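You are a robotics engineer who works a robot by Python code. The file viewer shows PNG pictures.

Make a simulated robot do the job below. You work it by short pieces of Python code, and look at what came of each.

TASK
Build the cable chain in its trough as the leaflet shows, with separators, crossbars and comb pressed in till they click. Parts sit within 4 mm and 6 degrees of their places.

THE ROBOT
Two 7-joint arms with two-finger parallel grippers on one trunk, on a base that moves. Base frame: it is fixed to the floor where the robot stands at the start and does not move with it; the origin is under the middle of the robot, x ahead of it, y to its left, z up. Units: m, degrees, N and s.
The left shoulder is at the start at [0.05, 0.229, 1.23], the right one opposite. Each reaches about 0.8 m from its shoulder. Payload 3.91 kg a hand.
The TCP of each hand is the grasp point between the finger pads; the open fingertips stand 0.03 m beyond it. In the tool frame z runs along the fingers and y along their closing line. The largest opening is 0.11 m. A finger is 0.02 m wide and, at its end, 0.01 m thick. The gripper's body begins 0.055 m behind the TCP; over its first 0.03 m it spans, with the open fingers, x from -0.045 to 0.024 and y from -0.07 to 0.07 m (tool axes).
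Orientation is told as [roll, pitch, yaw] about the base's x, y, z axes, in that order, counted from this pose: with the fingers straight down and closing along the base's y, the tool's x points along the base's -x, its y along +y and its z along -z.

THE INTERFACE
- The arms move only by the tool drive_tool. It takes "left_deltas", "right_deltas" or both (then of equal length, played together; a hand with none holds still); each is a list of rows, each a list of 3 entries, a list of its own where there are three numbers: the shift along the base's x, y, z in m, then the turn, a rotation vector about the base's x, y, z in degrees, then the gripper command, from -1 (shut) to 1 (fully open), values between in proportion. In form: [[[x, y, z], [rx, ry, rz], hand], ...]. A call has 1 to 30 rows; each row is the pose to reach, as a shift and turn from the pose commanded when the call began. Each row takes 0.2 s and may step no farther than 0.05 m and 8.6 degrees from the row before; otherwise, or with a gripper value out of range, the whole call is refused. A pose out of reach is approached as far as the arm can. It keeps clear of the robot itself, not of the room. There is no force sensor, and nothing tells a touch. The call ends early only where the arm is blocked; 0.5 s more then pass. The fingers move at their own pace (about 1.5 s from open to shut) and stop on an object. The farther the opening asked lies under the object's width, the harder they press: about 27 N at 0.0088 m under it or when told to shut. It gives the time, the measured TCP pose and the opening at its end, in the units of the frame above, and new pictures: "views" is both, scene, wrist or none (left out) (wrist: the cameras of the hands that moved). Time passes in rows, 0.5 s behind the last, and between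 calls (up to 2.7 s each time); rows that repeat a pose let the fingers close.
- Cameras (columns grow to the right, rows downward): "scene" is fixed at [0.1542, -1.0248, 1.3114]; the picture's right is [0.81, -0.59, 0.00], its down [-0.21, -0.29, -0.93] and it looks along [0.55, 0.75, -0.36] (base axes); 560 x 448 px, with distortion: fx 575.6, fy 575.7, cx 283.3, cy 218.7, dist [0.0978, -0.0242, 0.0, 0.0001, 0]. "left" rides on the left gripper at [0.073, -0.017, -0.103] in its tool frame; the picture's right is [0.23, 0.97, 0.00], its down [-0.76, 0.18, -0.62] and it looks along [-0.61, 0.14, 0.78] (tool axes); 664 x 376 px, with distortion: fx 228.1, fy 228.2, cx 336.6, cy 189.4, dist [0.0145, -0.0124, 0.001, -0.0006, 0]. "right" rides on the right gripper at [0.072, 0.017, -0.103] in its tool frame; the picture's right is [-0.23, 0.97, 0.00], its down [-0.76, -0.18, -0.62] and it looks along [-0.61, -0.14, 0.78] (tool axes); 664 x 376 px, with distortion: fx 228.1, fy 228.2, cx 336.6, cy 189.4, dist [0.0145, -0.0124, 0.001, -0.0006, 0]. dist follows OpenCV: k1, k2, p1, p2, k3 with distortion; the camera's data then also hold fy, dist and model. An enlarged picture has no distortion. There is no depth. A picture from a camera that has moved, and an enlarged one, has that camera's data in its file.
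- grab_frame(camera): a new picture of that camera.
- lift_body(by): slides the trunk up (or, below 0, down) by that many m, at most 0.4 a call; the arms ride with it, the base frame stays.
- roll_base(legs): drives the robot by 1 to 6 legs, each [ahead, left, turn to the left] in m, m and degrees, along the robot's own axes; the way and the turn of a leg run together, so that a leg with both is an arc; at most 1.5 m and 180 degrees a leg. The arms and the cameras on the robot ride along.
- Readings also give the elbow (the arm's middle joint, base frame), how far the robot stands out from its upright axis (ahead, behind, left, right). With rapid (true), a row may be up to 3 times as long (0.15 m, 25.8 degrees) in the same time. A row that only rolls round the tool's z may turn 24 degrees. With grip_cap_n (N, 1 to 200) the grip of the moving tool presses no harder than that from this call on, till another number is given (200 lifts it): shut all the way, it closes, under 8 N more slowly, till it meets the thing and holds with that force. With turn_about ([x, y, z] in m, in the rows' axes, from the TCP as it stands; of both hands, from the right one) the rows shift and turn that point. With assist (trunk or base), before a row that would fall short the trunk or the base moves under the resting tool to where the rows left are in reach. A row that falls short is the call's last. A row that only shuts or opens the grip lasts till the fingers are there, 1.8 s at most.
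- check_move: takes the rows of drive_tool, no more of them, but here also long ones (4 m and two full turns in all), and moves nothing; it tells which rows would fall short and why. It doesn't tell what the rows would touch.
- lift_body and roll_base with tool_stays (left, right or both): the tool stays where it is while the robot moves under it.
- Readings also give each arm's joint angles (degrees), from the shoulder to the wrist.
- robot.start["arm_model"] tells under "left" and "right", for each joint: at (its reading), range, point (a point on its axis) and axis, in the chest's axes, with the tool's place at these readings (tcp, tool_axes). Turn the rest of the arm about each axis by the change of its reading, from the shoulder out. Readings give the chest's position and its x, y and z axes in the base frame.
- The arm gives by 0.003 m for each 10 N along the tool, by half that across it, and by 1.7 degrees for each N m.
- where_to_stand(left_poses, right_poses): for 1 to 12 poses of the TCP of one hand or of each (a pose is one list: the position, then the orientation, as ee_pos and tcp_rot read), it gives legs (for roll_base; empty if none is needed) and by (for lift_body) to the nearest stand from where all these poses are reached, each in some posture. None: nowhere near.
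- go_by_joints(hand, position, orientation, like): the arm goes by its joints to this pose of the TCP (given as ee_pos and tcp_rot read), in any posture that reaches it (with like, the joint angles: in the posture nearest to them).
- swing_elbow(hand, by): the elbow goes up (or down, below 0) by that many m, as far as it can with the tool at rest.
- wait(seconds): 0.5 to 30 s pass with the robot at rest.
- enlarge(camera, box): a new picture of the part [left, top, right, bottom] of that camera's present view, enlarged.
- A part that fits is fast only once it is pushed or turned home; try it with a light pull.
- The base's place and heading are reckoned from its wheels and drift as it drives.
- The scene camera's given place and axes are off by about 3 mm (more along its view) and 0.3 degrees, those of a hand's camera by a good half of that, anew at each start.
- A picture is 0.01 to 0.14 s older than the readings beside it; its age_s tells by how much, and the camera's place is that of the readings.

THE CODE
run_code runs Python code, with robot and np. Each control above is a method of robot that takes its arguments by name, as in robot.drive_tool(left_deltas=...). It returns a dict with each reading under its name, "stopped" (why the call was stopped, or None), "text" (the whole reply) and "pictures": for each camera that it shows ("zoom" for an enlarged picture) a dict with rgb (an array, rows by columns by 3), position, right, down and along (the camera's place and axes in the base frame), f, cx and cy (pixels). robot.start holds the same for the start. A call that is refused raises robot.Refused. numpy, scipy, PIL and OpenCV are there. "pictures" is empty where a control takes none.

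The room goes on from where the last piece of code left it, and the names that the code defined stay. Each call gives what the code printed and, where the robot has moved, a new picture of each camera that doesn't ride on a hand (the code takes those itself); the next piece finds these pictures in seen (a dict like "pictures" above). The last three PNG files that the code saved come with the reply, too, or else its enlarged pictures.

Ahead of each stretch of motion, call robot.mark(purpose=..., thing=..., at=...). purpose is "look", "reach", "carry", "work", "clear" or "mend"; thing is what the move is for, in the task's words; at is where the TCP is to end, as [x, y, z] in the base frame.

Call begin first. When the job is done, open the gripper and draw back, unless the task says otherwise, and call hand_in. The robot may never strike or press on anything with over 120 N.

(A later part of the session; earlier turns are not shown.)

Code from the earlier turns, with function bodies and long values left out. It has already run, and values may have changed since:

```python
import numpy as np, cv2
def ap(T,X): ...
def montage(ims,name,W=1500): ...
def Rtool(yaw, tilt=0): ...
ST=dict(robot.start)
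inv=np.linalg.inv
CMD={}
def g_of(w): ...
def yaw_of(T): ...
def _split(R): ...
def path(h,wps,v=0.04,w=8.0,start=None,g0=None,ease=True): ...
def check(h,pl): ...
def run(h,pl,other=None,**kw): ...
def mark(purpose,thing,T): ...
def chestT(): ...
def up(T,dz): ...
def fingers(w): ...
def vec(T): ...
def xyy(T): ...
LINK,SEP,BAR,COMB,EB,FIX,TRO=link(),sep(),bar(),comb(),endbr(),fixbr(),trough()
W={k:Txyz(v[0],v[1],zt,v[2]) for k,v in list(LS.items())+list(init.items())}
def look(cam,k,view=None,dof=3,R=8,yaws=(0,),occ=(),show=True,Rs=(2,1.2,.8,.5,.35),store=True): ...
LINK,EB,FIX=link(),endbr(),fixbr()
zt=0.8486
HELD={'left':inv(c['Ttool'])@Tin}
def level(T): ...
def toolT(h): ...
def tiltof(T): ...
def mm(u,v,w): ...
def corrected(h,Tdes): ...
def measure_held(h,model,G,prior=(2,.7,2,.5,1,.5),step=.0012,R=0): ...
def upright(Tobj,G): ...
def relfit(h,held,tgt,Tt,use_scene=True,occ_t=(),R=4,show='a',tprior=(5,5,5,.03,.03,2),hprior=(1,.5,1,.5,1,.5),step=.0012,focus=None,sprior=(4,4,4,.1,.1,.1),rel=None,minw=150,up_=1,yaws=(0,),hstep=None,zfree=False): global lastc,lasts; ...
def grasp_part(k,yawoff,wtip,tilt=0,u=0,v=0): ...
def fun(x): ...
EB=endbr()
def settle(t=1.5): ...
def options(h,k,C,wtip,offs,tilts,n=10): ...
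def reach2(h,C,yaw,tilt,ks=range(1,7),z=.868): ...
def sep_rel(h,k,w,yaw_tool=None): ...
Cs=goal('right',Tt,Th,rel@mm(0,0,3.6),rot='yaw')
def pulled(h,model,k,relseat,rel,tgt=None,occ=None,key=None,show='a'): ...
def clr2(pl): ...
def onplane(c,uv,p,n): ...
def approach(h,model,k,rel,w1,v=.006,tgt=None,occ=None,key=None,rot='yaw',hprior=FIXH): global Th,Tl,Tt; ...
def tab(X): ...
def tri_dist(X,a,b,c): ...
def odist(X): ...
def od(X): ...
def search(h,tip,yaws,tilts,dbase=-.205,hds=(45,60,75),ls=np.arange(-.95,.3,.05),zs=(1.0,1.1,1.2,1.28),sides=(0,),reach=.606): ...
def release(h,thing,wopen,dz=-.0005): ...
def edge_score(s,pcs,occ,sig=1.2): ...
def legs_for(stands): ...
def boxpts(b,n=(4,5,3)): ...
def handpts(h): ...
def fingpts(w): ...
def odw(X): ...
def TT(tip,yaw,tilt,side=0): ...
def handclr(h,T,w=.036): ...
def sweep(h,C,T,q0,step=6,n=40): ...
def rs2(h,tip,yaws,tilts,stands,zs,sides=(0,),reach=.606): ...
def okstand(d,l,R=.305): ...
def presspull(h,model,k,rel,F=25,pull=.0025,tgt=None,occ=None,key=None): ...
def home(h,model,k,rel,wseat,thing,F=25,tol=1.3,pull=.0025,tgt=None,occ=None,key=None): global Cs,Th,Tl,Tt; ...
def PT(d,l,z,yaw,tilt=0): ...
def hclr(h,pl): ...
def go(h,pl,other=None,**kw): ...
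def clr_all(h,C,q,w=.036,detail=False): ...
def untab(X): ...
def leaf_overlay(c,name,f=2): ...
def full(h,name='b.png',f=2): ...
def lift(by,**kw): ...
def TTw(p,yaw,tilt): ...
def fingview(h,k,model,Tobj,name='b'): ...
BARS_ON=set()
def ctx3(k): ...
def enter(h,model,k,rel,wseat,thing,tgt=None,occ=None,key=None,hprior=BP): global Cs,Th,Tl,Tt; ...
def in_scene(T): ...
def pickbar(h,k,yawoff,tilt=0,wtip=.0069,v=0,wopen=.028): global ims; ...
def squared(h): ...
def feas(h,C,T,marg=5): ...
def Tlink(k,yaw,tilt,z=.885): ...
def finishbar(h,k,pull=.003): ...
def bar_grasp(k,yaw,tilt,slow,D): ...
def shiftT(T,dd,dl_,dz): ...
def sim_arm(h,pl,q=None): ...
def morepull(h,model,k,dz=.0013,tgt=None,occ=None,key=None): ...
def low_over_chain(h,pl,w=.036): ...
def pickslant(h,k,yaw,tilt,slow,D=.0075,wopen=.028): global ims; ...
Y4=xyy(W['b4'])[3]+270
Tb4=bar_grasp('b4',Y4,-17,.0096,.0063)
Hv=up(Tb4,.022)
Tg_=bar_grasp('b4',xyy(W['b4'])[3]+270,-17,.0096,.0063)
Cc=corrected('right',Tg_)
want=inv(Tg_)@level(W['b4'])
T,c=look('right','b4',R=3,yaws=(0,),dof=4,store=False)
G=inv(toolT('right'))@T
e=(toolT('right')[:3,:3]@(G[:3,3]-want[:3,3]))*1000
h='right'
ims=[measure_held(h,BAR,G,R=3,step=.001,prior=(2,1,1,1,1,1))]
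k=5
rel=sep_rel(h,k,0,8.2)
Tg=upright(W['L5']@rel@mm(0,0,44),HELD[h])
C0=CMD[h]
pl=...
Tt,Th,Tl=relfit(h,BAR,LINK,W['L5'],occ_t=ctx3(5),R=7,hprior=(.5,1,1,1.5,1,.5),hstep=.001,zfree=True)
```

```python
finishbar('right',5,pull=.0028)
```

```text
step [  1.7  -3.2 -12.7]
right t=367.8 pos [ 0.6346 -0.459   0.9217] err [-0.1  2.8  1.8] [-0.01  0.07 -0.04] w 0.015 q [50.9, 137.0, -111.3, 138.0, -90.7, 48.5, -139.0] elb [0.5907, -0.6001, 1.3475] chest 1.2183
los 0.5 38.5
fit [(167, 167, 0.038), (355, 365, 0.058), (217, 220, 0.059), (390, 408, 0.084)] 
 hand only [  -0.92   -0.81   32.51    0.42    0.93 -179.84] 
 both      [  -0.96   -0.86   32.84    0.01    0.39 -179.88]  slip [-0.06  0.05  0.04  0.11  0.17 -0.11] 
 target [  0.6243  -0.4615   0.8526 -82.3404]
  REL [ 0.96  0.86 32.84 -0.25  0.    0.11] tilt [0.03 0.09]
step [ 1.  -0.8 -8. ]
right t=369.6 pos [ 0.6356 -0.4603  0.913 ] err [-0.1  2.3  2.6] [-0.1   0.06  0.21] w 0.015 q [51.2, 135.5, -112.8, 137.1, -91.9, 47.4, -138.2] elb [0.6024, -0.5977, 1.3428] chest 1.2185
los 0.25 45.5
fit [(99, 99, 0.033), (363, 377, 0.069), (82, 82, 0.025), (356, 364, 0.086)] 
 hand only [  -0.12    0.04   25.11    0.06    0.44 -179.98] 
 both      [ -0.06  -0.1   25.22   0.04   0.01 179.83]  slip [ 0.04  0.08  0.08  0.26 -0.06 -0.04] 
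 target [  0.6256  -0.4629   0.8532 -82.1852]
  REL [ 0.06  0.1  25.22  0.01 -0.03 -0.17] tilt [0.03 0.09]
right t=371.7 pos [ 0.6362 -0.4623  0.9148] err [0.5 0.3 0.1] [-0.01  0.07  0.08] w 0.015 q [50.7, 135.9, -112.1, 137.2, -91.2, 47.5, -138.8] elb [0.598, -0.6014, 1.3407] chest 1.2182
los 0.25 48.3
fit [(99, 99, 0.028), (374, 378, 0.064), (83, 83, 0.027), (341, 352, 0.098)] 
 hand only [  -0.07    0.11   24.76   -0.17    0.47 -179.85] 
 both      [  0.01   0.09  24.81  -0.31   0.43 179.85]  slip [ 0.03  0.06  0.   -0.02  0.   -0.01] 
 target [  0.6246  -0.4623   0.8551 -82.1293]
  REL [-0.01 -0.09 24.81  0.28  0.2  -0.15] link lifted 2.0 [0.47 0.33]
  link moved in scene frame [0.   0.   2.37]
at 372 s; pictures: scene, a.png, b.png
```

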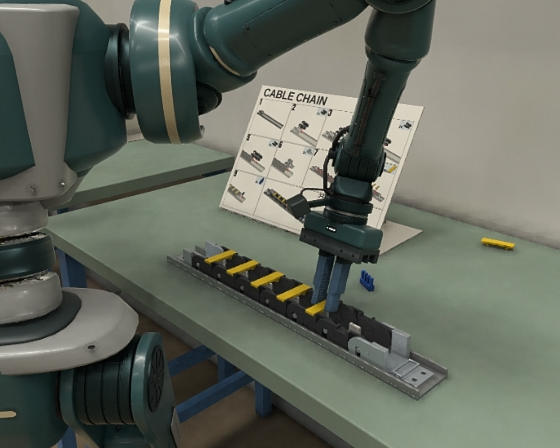

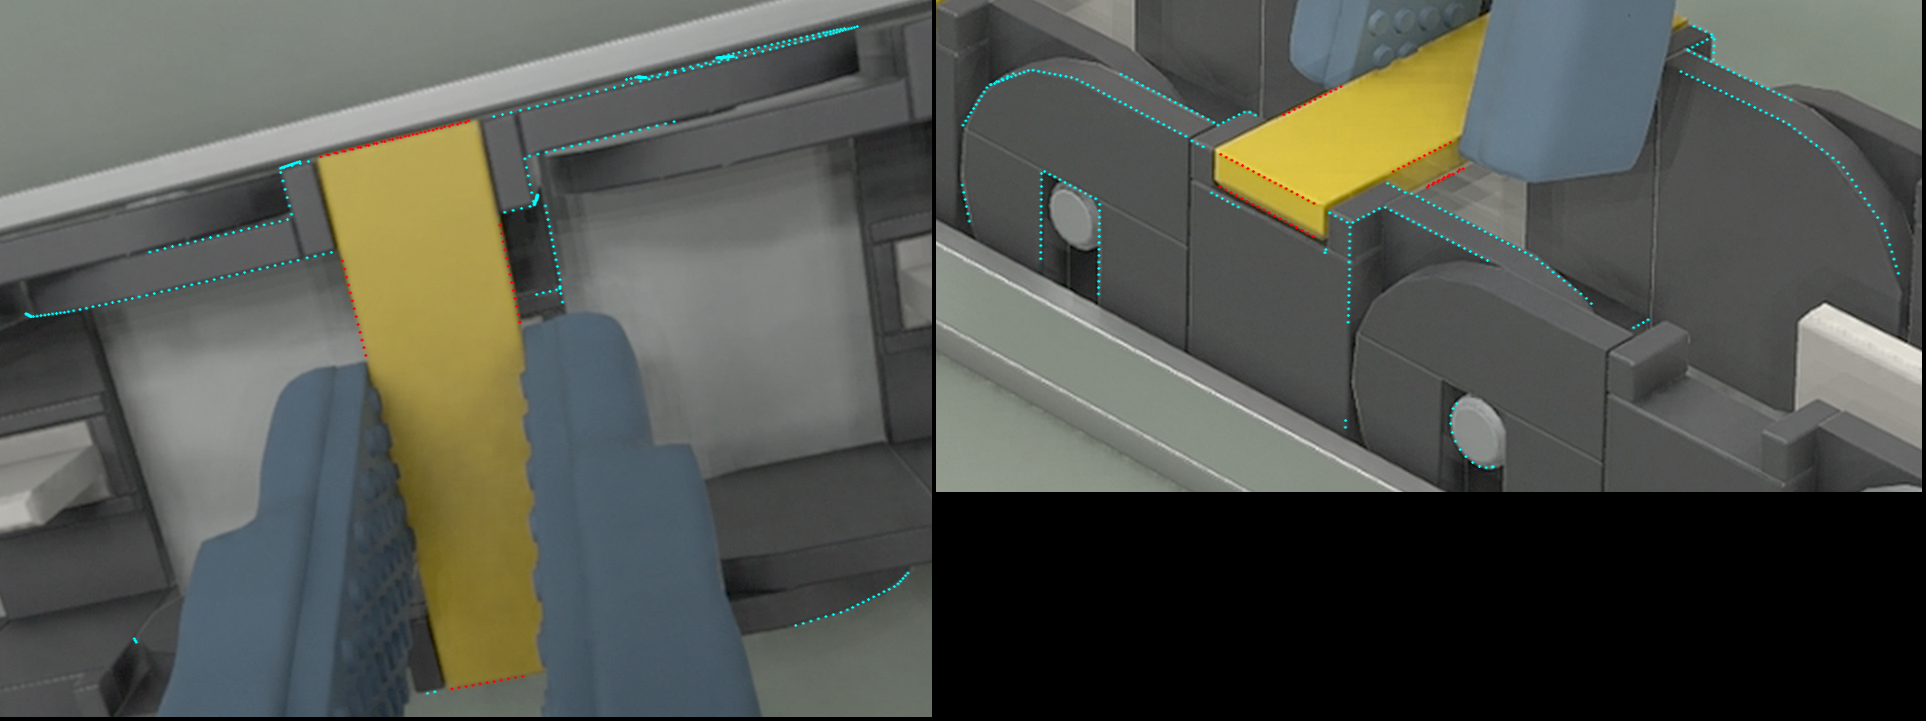

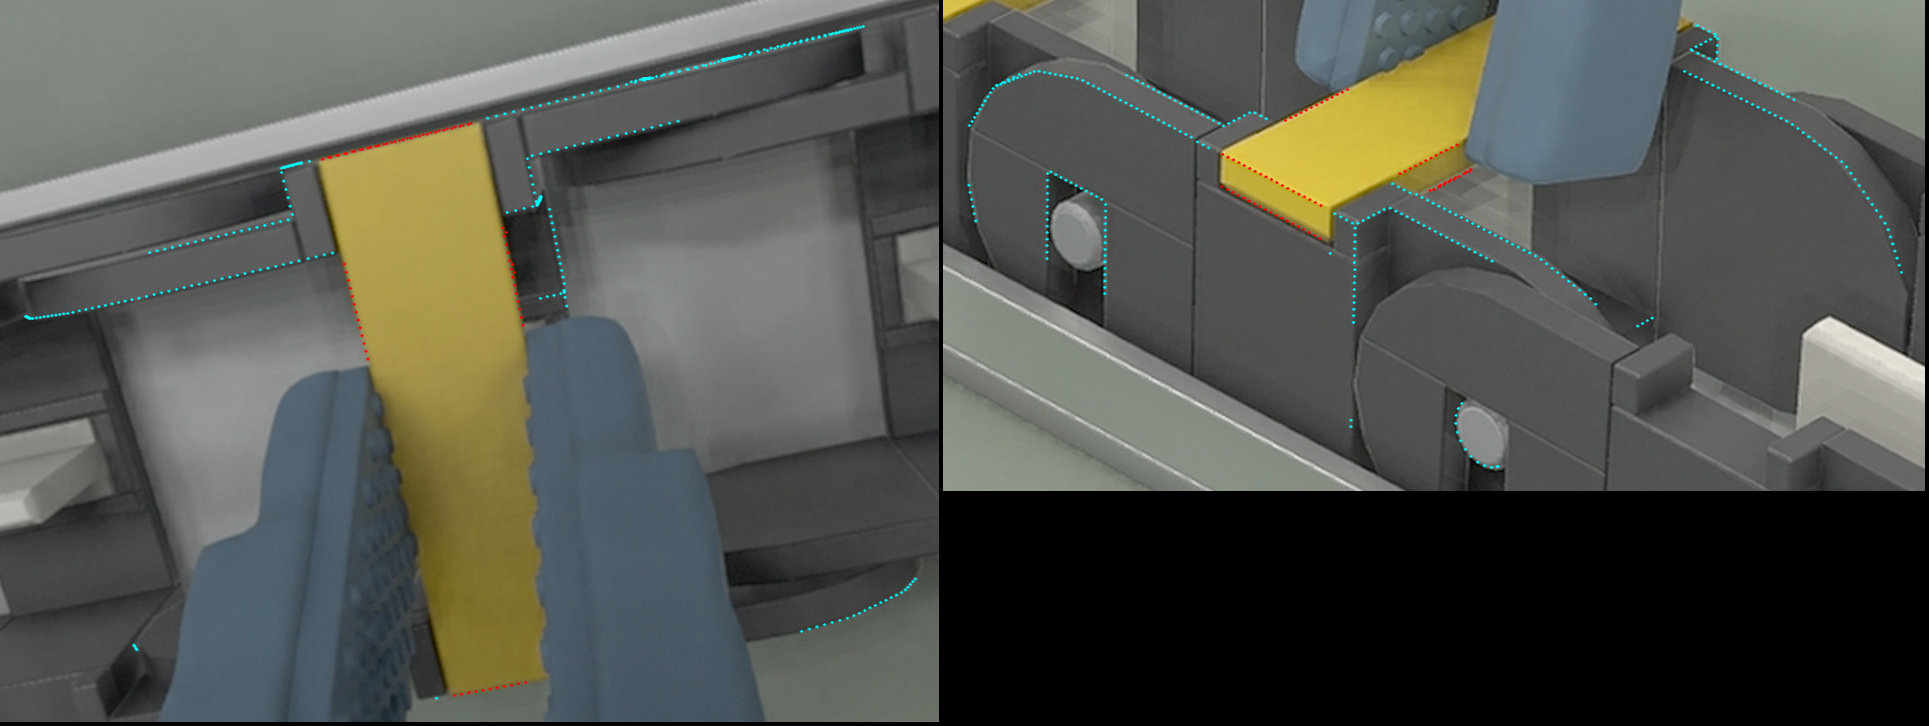

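```python
BARS_ON.add(5);h='right'
Y5=xyy(W['b5'])[3]+270
Tb5=bar_grasp('b5',Y5,16,.0096,.0062);Hv=up(Tb5,.022);Cd=up(Cs,-.0005)
pl=path(h,[dict(T=up(Cd,.028),v=.015),dict(T=PT(.29,-.60,.96,328,-7),g=g_of(.034)),dict(T=PT(.49,-.615,.945,294,10)),dict(T=Hv,v=.03)],start=Cd,g0=g_of(.028))
print(len(pl),check(h,pl+[(Tb5,0)]),[tuple(float(x) for x in handclr(h,T)[:2]) for T,g in pl[-7:]],sim_arm(h,pl+[(Tb5,0)])[-7:])
```

```text
17 every row is in reach [(0.074, 0.177), (0.053, 0.14), (0.048, 0.11), (0.05, 0.083), (0.058, 0.058), (0.063, 0.036), (0.062, 0.026)] [0.116, 0.103, 0.087, 0.073, 0.05, 0.037, 0.033]
at 372 s; pictures: scene
```

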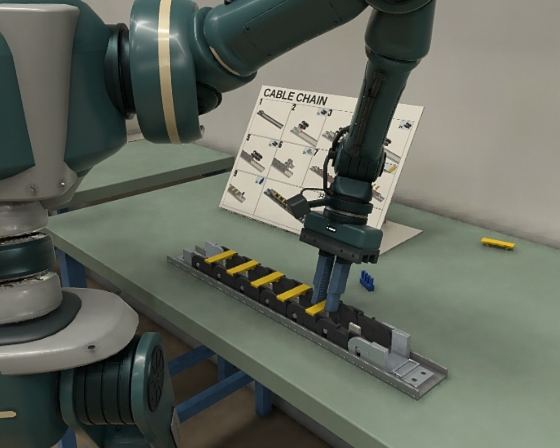

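```python
release(h,'crossbar',.028)
mark('reach','crossbar',Tb5);go(h,pl);settle(1.3)
print(clr_all(h,chestT(),ST['right_joint angles'],detail=True))
ims=[];T,c=look(h,'b5',R=8,yaws=(-3,0,3),dof=4)
W['b5'][2,3]=(W['b5'][2,3]+zt)/2
Tg_=bar_grasp('b5',xyy(W['b5'])[3]+270,16,.0096,.0062);Cc=corrected(h,Tg_);want=inv(Tg_)@level(W['b5'])
mark('reach','crossbar',Cc);go(h,path(h,[dict(T=Cc,g=g_of(.028),v=.01)]));settle(.5)
T,c=look(h,'b5',R=3,yaws=(0,),dof=4,store=False);G=inv(toolT(h))@T;e=(toolT(h)[:3,:3]@(G[:3,3]-want[:3,3]))*1000;print('off',e)
ims.append(fingview(h,'b5',BAR,T));montage(ims,'a')
```

```text
right t=372.7 pos [ 0.6351 -0.4612  0.9124] err [-0.6  1.4  1. ] [-0.1   0.06  0.11] w 0.0279 q [50.8, 135.3, -112.7, 137.0, -91.9, 47.0, -138.1] elb [0.5984, -0.5973, 1.3442] chest 1.2183
right t=376.5 pos [ 1.0907 -0.416   0.9072] err [1.  2.1 0.3] [-0.17  0.14 -0.16] w 0.0342 q [51.7, 75.7, -66.2, 36.2, -100.9, 73.7, -92.3] elb [0.7857, -0.4239, 1.1665] chest 1.2189
{'hand_leaf': 0.092, 'hand_wall': 0.027, 'hand_tab': 0.105, 'arm_leaf': 0.034, 'arm_wall': 0.051, 'arm_tab': 0.153, 'fing': 0.047}
b5 [ 1.0911 -0.428   0.8485 22.2645] moved [-1.7 -2.2 -0.1] [ 0.    0.   -0.14] [(326, 333, 0.089)]
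right t=378.8 pos [ 1.0876 -0.4189  0.8866] err [-1.1  2.6  1.6] [-0.13  0.05  0.11] w 0.0279 q [49.2, 73.9, -66.4, 33.5, -99.3, 70.9, -93.2] elb [0.7861, -0.4198, 1.1566] chest 1.2189
b5 [ 1.0905 -0.4262  0.8482 22.2475] moved [-0.6  1.8 -0.4] [ 0.    0.   -0.02] [(333, 333, 0.081)]
off [ 0.1965 -0.0586 -1.0263]
[(134, 147, 0.076)]
at 379 s; pictures: scene, a.png
```

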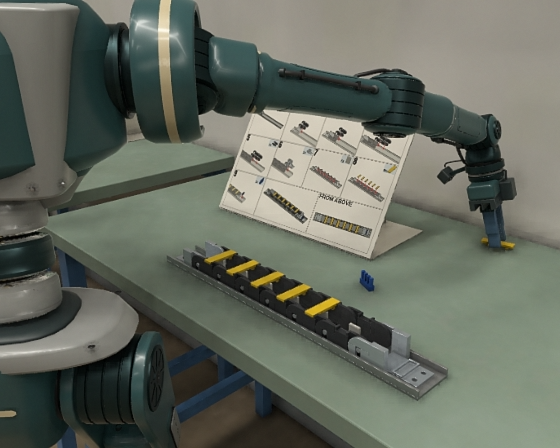

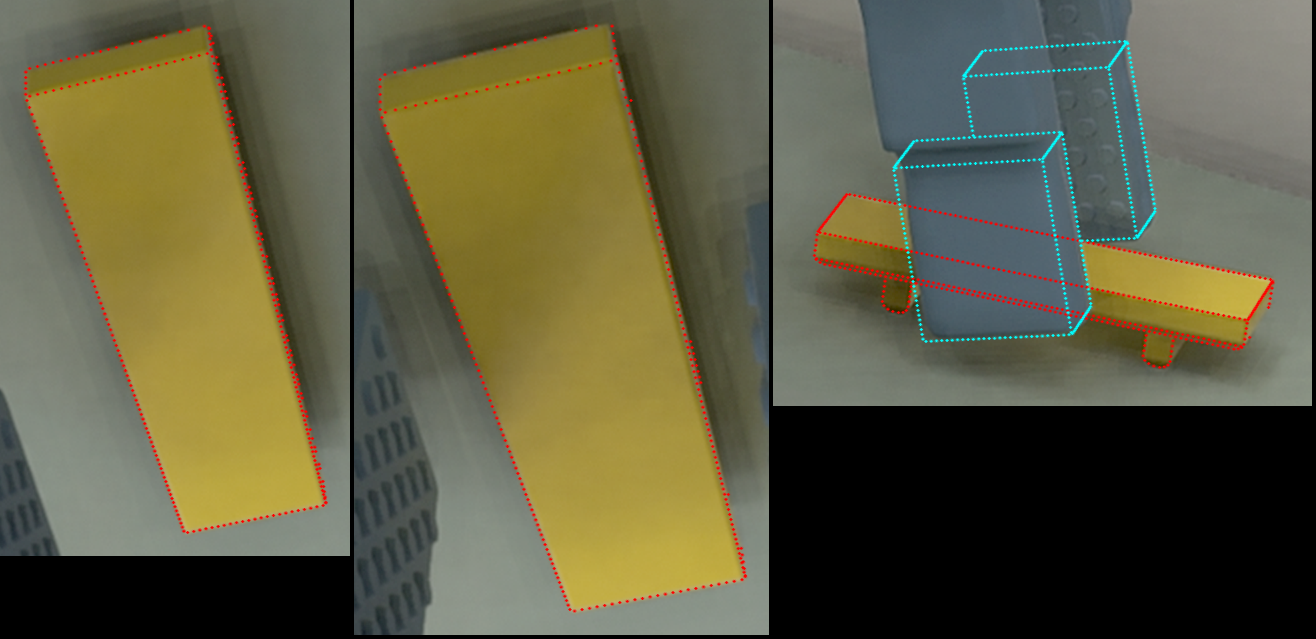

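```python
Cc=up(Cc,-.001);G[:3,3]-=Cc[:3,:3].T@[0,0,-.001]
run(h,[(Cc,g_of(.028))]*2+[(Cc,-1)])
ims=[measure_held(h,BAR,G,R=3,step=.001,prior=(2,1,1,1,1,1))];print('held',vec(HELD[h])[:3],'tilt',tiltof(toolT(h)@HELD[h]));montage(ims,'a')
Tl=toolT(h);HELD[h]=inv(Tl)@level(Tl@HELD[h]);squared(h)
k=6;W['L6']=W['L5']@mm(59.8,0,0);W['L6'][2,3]=.8525
rel=sep_rel(h,k,0,188.2)
Tg=upright(W['L6']@rel@mm(0,0,44),HELD[h]);C0=CMD[h];print(Tg[:3,3],yaw_of(Tg)%360,_split(Tg[:3,:3]))
pl=path(h,[dict(T=shiftT(C0,-.015,-.008,.03),v=.022),dict(T=PT(.45,-.62,.945,270,16)),dict(T=PT(.27,-.62,.958,218,16)),dict(T=PT(.15,-.605,.957,186,16)),dict(T=up(Tg,.01),v=.025),dict(T=Tg,v=.02)])
print(len(pl),check(h,pl),hclr(h,pl),min(sim_arm(h,pl)));print([(round(float(tab(ap(T@HELD[h],np.zeros(3)))[0,0]),3),round(float(ap(T@HELD[h],np.zeros(3))[2]-.8875),3)) for T,g in pl])
```

```text
right t=380.3 pos [ 1.0877 -0.4189  0.8861] err [-1.   2.6  2.1] [-0.13  0.05  0.11] w 0.0148 q [49.2, 73.8, -66.4, 33.4, -99.3, 70.8, -93.3] elb [0.7861, -0.4198, 1.1566] chest 1.2189
held [-0.27  0.7   0.38  0.25  0.5   0.05] [(94, 94, 0.02)]
held [ 2.5193 -0.1128 36.6644] tilt [0.39 0.51]
[ 0.6413 -0.5214  0.9324] 187.8147605795354 (np.float64(-172.1852394204646), array([  0.    , -15.9144,   0.    ]))
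19 every row is in reach 0.031 0.041
[(0.579, -0.027), (0.567, -0.01), (0.541, 0.003), (0.505, 0.012), (0.468, 0.019), (0.435, 0.023), (0.405, 0.026), (0.378, 0.029), (0.352, 0.031), (0.327, 0.033), (0.303, 0.034), (0.277, 0.034), (0.249, 0.035), (0.22, 0.034), (0.19, 0.034), (0.161, 0.034), (0.135, 0.032), (0.115, 0.019), (0.115, 0.009)]
at 380 s; pictures: scene, a.png
```

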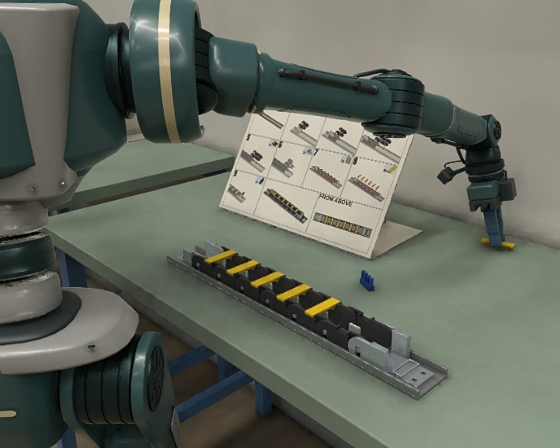

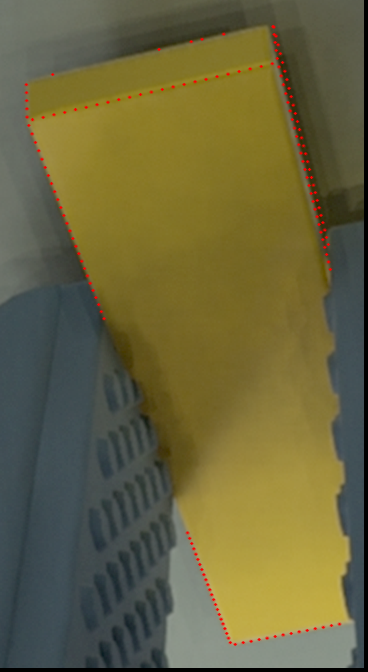

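```python
mark('carry','crossbar',up(Tg,-.019))
go(h,pl);settle(1.4)
Tt,Th,Tl=relfit(h,BAR,LINK,W['L6'],occ_t=ctx3(6),R=7,hprior=(.5,1,1,1.5,1,.5),hstep=.001,zfree=True);print(vec(inv(Tt@rel)@Th).round(2))
```

```text
right t=384.6 pos [ 0.6412 -0.5189  0.9319] err [-0.1  2.5 -0.5] [ 0.   -0.01 -0.11] w 0.0148 q [33.2, 139.7, -110.9, 131.8, -73.2, 33.1, 18.0] elb [0.604, -0.5581, 1.4002] chest 1.216
los -0.75 48.5
fit [(99, 101, 0.035), (294, 334, 0.086), (150, 151, 0.032), (355, 376, 0.085)] 
 hand only [-1.49  0.63 45.14  0.59  0.5  -0.36] 
 both      [-1.59 -0.08 44.37  0.31  0.23 -0.22]  slip [-0.29 -1.4  -1.27  0.04  0.35  0.23] 
 target [  0.6334  -0.5203   0.8515 -81.8664]
[-1.59 -0.08 44.37  0.31  0.23 -0.22]
at 386 s; pictures: scene, a.png
```

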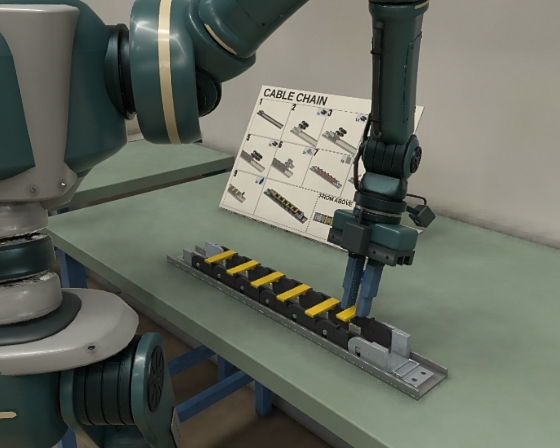

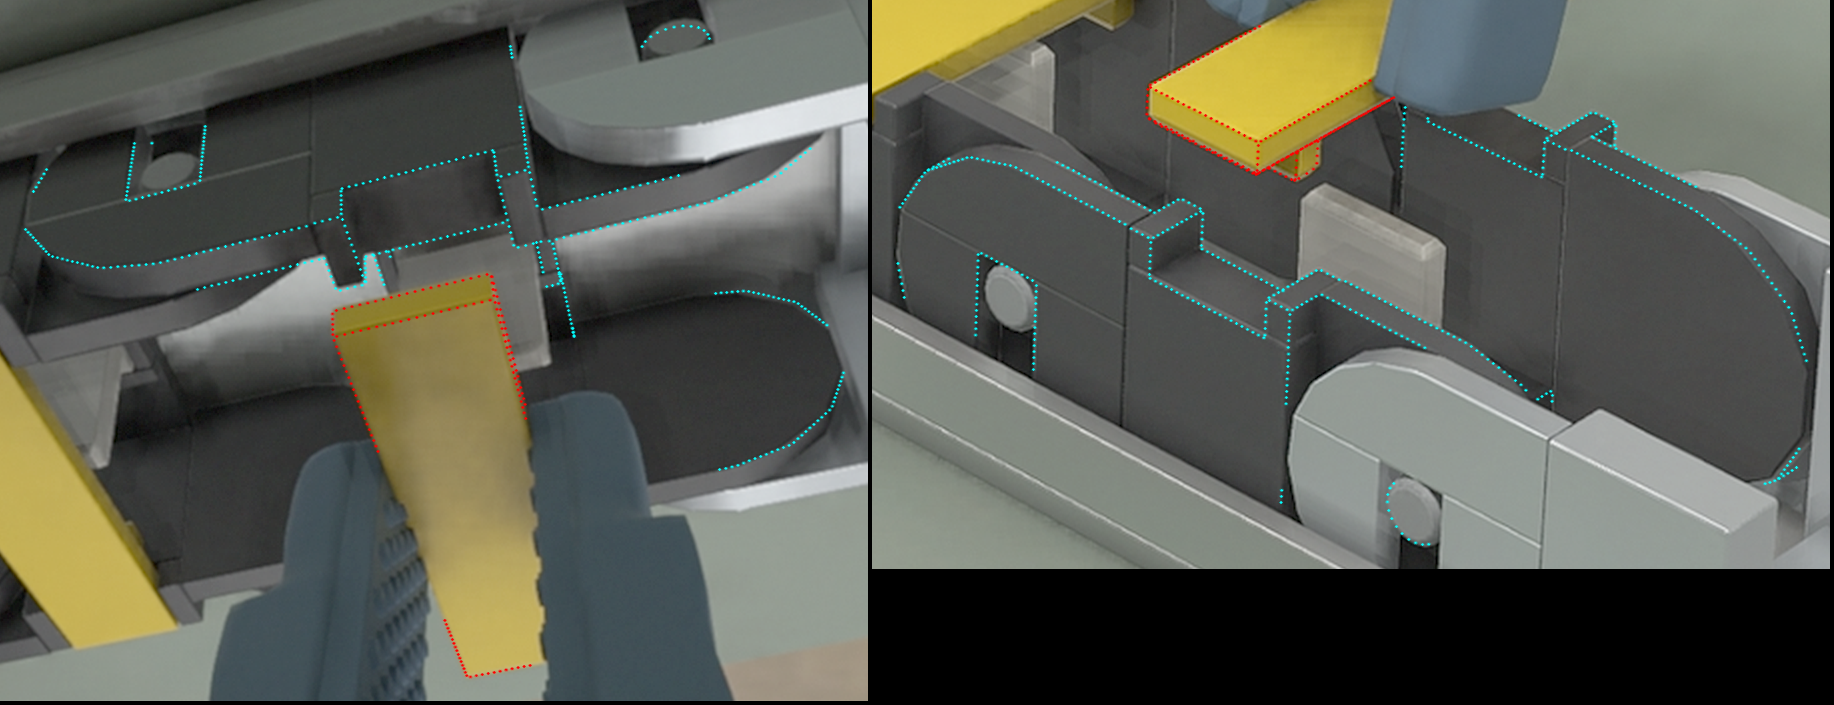

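```python
finishbar('right',6,pull=.0028)
```

```text
step [  0.3  -1.5 -12.1]
right t=386.8 pos [ 0.6419 -0.5209  0.9225] err [0.3 2.  2.1] [0.19 0.01 0.11] w 0.0148 q [33.4, 137.2, -112.5, 130.6, -74.7, 31.2, 18.7] elb [0.6163, -0.5574, 1.3916] chest 1.216
los -0.25 46.3
fit [(127, 148, 0.055), (350, 396, 0.058), (161, 161, 0.039), (412, 430, 0.079)] 
 hand only [ 1.02  0.02 32.77 -0.12  0.36  0.28] 
 both      [ 1.02 -0.14 32.75  0.39  0.35  0.23]  slip [ 0.09  0.19  0.18  0.09  0.13 -0.13] 
 target [  0.6354  -0.5205   0.8518 -81.8928]
  REL [ 1.02 -0.14 32.75  0.39  0.35  0.23] tilt [-0.01  0.09]
step [-0.   1.  -7.9]
right t=388.7 pos [ 0.643  -0.5206  0.9143] err [1.4 1.3 3.3] [ 0.   -0.01 -0.01] w 0.0148 q [33.2, 135.4, -113.2, 129.9, -75.5, 30.0, 20.2] elb [0.6212, -0.5582, 1.3857] chest 1.2161
los -0.25 52.6
fit [(65, 82, 0.027), (302, 342, 0.058), (81, 82, 0.027), (365, 370, 0.104)] 
 hand only [ 0.12  0.04 25.39  0.24  0.41 -0.13] 
 both      [ 0.04 -0.14 25.16  0.28  0.17 -0.06]  slip [ 0.05 -0.01  0.04 -0.05 -0.19  0.02] 
 target [  0.6327  -0.5207   0.8515 -82.2079]
  REL [ 0.04 -0.14 25.16  0.28  0.17 -0.06] tilt [-0.01  0.11]
right t=390.8 pos [ 0.6404 -0.5203  0.9164] err [-1.2  1.6  1.1] [-0.09 -0.03  0.02] w 0.0148 q [32.8, 135.8, -112.8, 130.2, -75.2, 30.0, 20.0] elb [0.624, -0.5592, 1.3854] chest 1.2158
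los -0.5 53.0
fit [(85, 89, 0.028), (300, 343, 0.098), (63, 64, 0.013), (366, 374, 0.098)] 
 hand only [ 0.12  0.09 25.06  0.43 -0.9   0.52] 
 both      [ 0.02 -0.14 25.   -0.16 -0.27 -0.01]  slip [ 0.11  0.89  0.75 -0.09  0.   -0.04] 
 target [  0.6336  -0.5213   0.8551 -82.2241]
  REL [ 0.02 -0.14 25.   -0.16 -0.27 -0.01] link lifted 3.6 [0.37 0.69]
  link moved in scene frame [0.   0.   1.28]
at 391 s; pictures: scene, a.png, b.png
```

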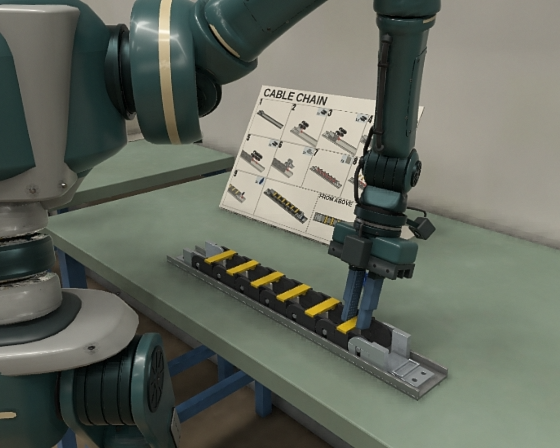

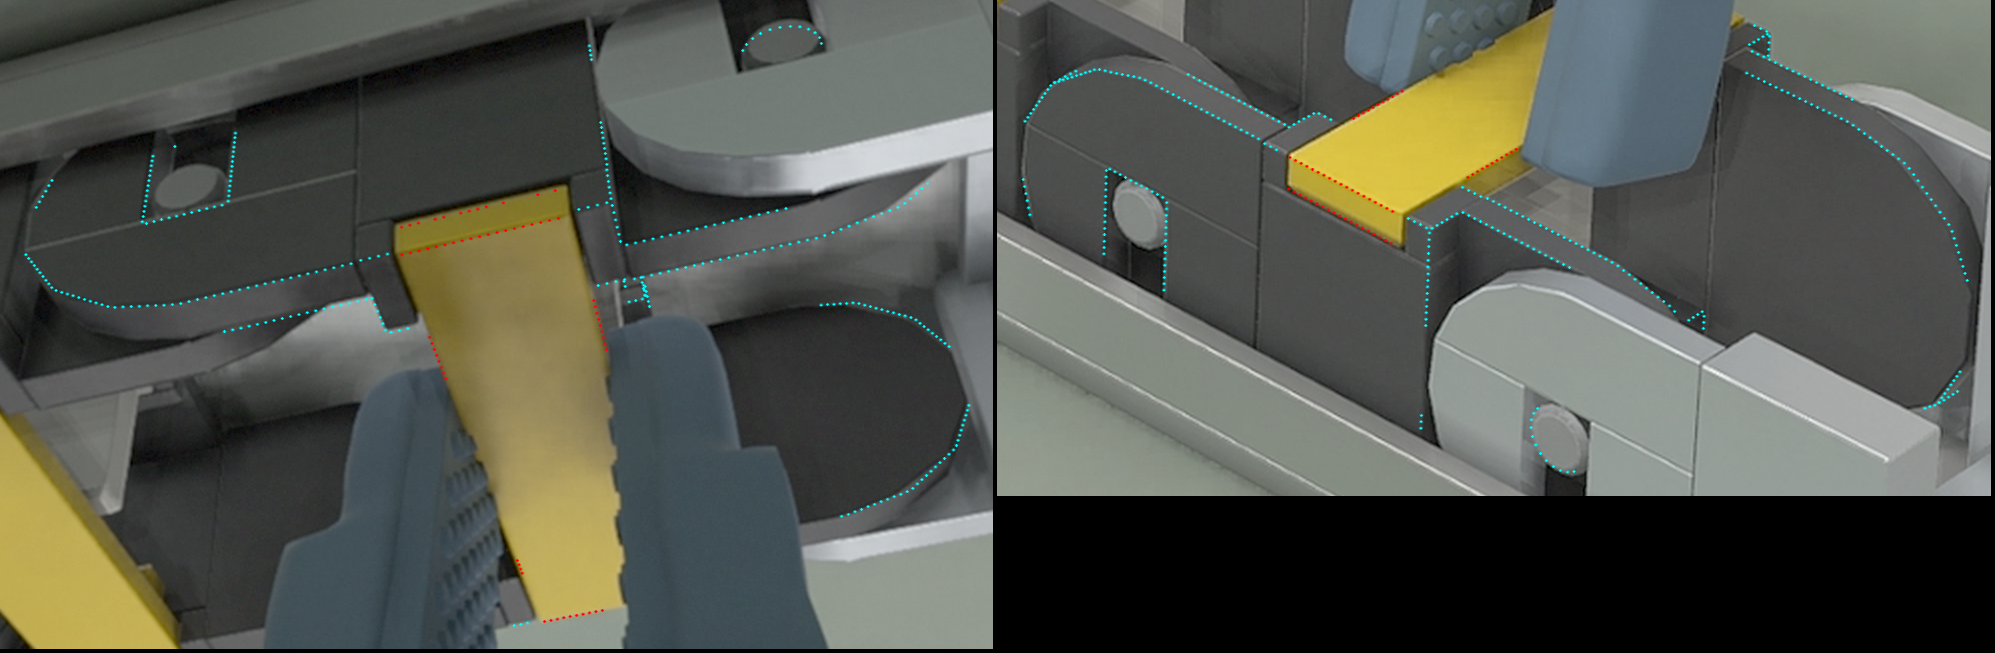

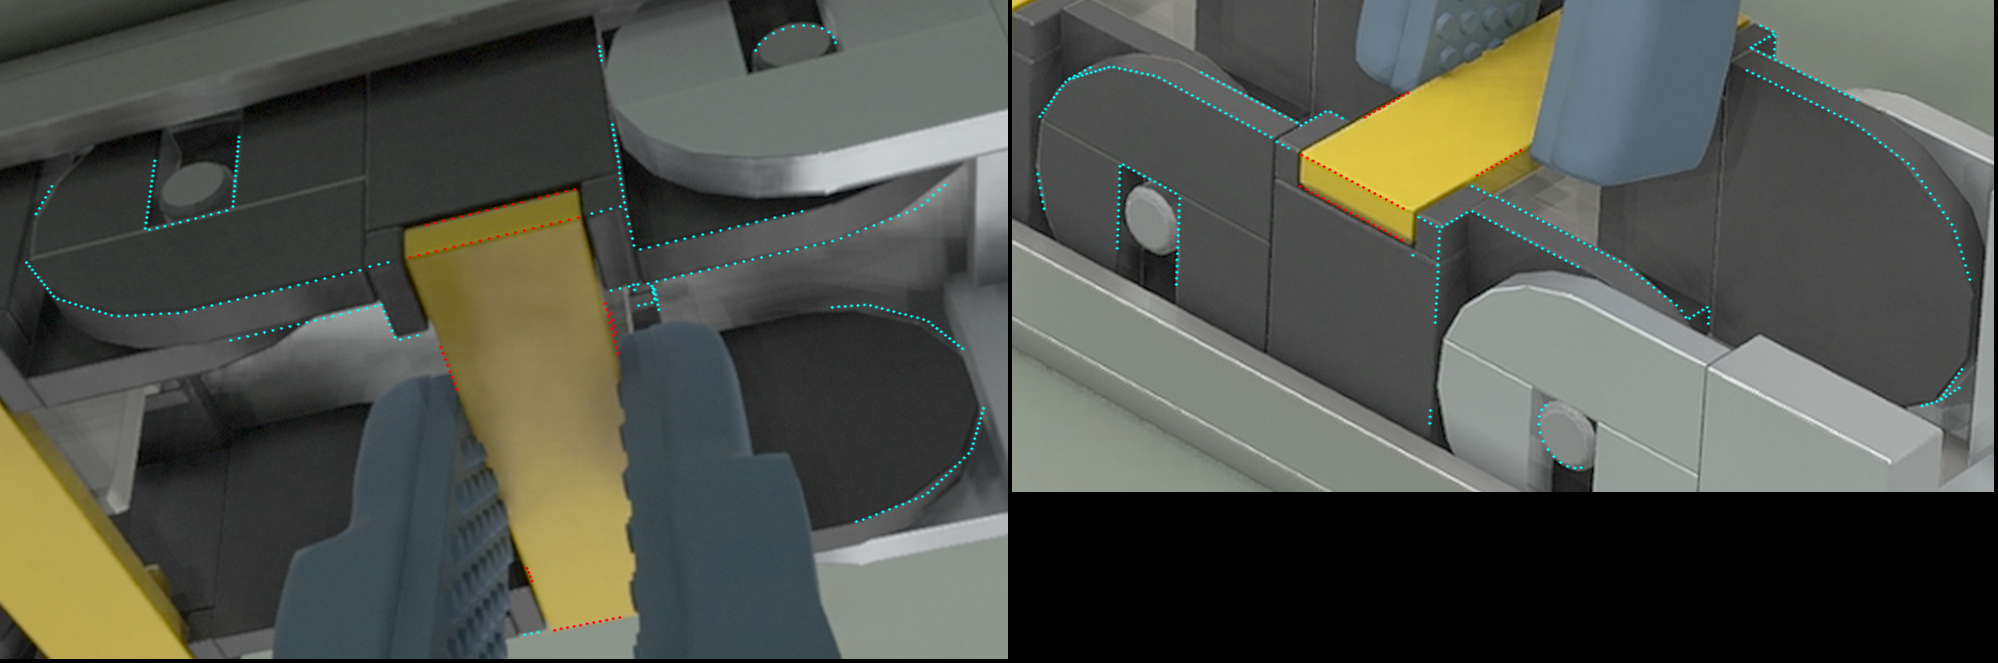

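```python
import inspect
print(h, xyy(W['cb']), tab(W['cb'][:3,3][None]), xyy(W['EB']), xyy(W['L6']))
print(len(COMB)); 
for b in COMB: print(b)
print(len(EB))
for b in EB: print(b)
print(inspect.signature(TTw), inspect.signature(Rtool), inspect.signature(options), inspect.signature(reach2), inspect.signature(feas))
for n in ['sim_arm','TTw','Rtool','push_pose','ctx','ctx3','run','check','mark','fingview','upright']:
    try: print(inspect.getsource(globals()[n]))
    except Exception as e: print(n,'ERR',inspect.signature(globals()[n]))
ims=[];full('right')
```

```text
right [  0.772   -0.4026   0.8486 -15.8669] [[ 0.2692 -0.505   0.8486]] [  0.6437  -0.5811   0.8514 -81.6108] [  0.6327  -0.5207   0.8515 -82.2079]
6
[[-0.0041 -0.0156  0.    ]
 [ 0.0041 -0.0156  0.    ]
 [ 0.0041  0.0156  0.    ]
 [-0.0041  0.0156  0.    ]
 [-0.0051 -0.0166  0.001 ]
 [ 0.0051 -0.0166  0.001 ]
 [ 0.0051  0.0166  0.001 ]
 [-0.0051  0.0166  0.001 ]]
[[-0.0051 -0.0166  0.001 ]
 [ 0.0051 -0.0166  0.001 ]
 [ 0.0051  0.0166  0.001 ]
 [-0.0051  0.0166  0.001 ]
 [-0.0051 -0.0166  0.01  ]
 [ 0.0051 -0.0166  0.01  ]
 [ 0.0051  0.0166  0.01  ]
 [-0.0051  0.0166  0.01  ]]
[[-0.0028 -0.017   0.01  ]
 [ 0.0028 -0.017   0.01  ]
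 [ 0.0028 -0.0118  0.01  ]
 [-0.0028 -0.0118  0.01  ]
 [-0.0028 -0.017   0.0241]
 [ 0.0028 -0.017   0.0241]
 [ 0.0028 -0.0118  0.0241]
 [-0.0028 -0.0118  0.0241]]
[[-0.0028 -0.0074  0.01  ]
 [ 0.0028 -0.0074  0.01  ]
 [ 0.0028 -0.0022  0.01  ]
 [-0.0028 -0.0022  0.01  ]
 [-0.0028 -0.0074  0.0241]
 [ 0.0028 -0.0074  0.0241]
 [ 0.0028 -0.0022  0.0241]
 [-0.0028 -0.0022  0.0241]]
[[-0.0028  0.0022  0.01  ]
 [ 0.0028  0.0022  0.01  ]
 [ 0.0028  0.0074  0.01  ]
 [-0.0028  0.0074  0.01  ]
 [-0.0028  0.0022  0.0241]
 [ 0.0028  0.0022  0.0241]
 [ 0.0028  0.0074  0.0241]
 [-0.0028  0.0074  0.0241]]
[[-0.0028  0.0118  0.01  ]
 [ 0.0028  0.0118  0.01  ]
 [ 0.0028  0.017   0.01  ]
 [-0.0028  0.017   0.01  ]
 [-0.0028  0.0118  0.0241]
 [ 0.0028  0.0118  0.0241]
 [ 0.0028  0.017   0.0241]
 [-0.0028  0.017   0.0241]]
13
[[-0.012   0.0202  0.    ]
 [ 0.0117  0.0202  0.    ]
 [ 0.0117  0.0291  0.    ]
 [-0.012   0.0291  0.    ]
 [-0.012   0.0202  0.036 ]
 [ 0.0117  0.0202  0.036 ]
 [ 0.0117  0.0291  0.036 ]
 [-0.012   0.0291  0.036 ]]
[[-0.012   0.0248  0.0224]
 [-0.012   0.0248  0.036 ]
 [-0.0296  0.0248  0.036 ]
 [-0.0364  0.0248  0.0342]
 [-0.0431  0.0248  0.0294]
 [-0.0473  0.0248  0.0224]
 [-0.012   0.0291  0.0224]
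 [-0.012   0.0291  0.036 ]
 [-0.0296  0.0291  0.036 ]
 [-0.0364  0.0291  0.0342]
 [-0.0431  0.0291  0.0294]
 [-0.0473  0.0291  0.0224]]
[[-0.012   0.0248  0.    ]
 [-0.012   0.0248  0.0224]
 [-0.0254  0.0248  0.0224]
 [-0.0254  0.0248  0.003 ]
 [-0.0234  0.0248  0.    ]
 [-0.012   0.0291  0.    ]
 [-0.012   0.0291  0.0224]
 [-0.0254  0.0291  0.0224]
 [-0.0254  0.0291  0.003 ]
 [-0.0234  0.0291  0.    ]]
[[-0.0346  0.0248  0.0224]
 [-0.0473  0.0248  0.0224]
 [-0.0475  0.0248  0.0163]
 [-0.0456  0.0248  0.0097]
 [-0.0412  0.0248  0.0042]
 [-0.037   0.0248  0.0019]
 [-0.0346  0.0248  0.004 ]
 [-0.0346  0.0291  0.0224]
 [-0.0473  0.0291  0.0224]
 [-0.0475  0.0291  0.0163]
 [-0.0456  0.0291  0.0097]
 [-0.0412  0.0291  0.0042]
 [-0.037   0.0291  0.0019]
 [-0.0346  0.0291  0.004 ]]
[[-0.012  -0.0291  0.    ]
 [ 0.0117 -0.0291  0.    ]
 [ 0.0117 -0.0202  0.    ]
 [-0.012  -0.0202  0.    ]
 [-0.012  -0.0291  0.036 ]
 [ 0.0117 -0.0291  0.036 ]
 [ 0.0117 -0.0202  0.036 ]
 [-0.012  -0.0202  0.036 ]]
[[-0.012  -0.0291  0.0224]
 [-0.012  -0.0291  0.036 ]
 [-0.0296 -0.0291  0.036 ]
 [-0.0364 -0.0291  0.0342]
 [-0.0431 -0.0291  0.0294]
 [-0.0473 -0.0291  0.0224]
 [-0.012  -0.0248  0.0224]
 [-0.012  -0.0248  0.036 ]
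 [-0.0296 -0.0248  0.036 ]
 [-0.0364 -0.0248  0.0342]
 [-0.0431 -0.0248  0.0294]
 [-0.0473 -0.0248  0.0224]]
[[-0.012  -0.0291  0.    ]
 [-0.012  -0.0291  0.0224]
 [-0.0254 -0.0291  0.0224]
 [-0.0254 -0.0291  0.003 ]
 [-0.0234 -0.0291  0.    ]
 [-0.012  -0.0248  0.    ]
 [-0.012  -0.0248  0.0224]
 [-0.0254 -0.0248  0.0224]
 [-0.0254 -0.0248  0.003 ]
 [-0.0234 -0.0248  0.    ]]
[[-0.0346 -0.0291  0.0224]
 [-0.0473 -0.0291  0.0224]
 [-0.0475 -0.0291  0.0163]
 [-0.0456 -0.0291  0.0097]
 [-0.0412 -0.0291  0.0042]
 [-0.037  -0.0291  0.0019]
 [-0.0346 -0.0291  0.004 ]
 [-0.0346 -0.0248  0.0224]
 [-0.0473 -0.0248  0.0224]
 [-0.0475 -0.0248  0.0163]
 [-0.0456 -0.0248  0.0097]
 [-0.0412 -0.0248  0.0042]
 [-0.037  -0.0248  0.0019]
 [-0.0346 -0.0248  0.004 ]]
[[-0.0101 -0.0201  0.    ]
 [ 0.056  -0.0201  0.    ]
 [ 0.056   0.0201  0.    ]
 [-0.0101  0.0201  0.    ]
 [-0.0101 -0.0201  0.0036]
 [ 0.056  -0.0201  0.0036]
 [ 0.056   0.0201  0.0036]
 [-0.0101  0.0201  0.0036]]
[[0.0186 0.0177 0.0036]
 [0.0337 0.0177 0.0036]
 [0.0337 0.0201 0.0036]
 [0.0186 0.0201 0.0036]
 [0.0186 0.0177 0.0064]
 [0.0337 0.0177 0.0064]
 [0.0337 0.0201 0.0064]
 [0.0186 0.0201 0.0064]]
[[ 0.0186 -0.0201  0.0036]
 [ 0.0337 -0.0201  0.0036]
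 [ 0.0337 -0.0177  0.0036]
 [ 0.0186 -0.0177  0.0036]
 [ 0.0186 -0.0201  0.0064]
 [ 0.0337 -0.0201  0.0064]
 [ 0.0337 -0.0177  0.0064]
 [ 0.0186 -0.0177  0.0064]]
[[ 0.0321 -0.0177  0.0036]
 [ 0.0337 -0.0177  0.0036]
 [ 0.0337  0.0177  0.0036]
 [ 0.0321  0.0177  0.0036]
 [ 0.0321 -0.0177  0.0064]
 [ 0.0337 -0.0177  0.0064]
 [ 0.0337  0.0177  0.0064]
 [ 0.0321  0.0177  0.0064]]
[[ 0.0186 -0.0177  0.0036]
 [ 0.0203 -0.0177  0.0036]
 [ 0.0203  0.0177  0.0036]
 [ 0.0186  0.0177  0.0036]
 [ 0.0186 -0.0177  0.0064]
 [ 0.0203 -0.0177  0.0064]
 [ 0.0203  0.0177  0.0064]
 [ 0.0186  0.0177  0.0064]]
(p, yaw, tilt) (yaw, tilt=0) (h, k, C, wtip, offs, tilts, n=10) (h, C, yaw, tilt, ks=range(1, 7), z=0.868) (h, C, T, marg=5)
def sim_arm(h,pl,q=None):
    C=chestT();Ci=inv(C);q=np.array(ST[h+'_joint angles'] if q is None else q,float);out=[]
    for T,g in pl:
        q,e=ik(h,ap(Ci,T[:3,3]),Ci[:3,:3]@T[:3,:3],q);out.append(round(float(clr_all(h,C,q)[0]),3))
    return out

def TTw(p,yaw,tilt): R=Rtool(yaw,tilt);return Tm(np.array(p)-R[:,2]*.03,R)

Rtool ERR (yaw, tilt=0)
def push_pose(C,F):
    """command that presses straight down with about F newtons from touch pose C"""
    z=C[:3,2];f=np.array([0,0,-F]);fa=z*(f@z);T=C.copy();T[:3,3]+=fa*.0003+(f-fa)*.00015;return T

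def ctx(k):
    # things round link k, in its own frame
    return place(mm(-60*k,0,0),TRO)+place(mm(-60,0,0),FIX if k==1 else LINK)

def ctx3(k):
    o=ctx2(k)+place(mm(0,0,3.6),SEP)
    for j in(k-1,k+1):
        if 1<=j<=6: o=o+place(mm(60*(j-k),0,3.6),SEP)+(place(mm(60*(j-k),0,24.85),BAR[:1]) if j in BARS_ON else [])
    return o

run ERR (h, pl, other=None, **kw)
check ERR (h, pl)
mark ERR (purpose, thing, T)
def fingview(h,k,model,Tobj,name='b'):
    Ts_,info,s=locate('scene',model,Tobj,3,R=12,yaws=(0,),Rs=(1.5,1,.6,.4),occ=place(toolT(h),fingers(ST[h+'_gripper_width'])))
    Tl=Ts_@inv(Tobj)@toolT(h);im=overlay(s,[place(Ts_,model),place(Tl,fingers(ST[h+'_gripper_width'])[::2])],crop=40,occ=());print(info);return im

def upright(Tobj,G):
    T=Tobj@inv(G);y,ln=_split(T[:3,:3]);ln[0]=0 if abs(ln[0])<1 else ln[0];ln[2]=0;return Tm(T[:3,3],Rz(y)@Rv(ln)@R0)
at 391 s; pictures: b.png
```

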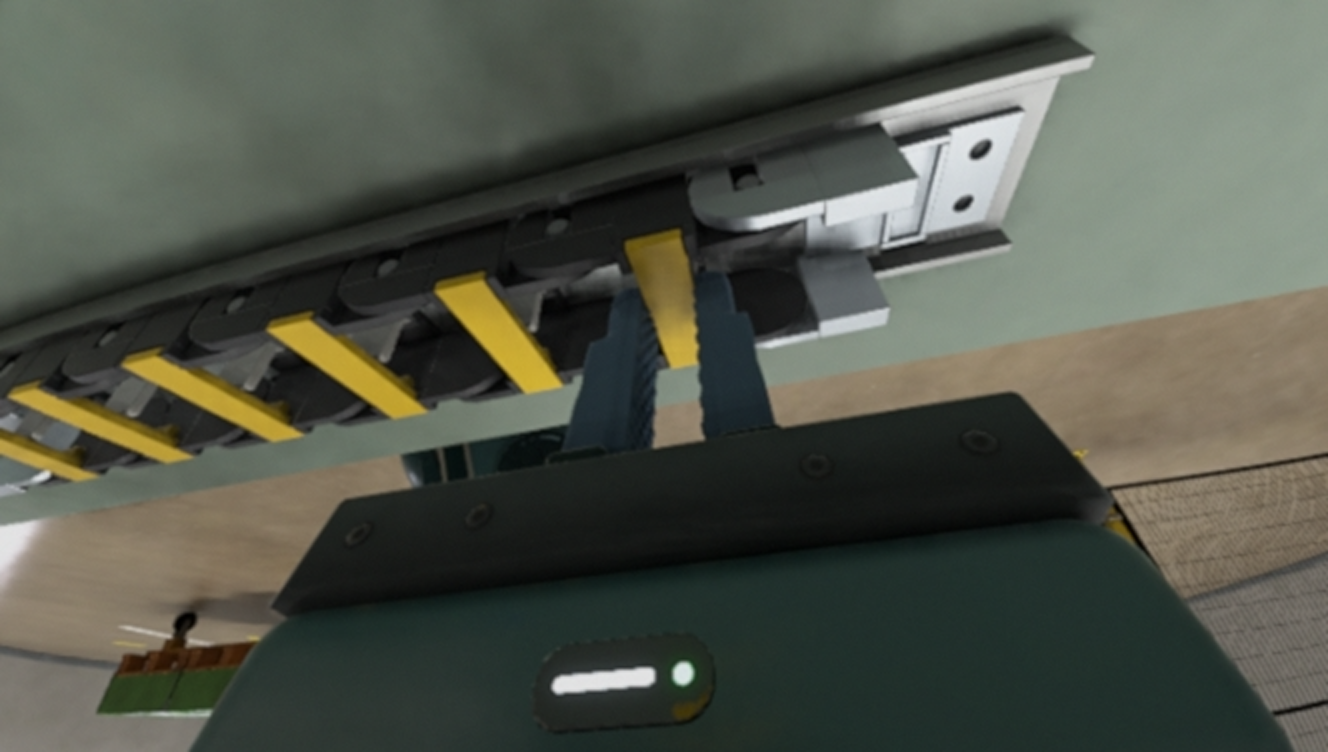

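```python
ims=[]
Tcb,c=look('scene','cb',R=8,store=False)
montage(ims,'a')
print(xyy(W['cb']))
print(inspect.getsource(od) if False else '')
C=chestT()
for tilt in (0,8,15,20,25,-10):
    Tg=grasp_part('cb',270,.011,tilt)
    print('grasp',tilt,yaw_of(Tg),Tg[:3,3].round(3),handclr(h,Tg),feas(h,C,Tg))
Teb=W['EB']@mm(26.17,0,3.6)
for tilt in (0,8,15,20,25):
    Tp=TTw(Teb[:3,3]+[0,0,.011],xyy(Teb)[3]+270,tilt)
    print('place',tilt,yaw_of(Tp),Tp[:3,3].round(3),handclr(h,Tp),feas(h,C,Tp))
print(yaw_of(CMD[h]))
print(fingers(.01))
from PIL import Image
Image.fromarray(robot.grab_frame(camera='scene')['pictures']['scene']['rgb']).resize((1120,896),Image.LANCZOS).save('b.png')
```

```text
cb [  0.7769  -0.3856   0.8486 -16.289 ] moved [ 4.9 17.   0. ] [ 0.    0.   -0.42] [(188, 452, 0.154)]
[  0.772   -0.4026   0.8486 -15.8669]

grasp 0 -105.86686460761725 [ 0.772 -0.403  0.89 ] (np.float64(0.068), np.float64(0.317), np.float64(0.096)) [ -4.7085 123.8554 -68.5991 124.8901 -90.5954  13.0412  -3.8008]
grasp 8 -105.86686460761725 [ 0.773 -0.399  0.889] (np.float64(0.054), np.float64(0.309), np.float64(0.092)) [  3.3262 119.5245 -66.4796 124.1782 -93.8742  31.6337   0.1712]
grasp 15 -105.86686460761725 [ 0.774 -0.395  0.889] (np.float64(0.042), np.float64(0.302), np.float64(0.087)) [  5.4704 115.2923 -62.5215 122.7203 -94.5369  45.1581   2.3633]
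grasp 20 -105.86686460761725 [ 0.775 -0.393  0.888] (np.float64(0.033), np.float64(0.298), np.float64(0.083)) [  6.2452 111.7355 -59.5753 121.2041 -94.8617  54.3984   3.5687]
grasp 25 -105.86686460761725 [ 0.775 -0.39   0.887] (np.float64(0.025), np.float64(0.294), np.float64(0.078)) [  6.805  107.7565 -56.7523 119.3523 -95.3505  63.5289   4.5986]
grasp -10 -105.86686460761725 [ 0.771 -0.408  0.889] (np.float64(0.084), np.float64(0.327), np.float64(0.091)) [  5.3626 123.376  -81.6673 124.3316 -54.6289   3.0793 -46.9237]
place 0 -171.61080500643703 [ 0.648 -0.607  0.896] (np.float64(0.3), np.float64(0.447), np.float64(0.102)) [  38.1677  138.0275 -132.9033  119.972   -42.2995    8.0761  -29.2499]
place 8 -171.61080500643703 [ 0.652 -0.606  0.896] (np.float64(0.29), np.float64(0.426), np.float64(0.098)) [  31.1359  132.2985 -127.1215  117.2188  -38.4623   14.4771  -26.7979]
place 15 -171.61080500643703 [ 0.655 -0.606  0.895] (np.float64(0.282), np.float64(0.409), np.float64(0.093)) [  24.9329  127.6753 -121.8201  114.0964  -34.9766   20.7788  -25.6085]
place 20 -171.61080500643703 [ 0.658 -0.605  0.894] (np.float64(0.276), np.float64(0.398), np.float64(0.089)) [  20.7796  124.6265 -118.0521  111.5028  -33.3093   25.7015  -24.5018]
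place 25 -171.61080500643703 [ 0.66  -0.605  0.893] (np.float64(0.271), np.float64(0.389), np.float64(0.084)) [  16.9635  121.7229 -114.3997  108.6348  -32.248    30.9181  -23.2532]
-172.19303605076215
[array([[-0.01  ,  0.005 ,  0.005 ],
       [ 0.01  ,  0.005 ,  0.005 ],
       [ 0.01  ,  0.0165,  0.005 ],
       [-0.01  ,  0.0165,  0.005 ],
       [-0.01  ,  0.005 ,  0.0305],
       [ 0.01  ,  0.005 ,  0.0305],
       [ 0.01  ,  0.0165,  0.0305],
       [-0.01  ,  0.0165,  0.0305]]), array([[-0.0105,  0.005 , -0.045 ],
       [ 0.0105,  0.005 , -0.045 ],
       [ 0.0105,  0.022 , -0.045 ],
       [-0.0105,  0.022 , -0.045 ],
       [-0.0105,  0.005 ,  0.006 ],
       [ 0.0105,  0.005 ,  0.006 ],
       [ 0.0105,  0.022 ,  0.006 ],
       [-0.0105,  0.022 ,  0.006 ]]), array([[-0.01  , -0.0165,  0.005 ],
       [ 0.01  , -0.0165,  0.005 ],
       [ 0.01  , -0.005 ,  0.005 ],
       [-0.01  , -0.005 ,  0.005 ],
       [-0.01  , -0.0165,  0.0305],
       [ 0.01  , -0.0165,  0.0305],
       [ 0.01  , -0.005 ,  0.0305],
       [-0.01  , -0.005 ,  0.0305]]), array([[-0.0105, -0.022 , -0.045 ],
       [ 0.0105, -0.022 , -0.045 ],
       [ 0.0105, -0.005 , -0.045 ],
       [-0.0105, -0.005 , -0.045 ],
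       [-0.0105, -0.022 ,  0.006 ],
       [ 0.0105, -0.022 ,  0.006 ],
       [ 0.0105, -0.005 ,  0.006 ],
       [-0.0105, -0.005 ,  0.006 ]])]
at 391 s; pictures: a.png, b.png
```

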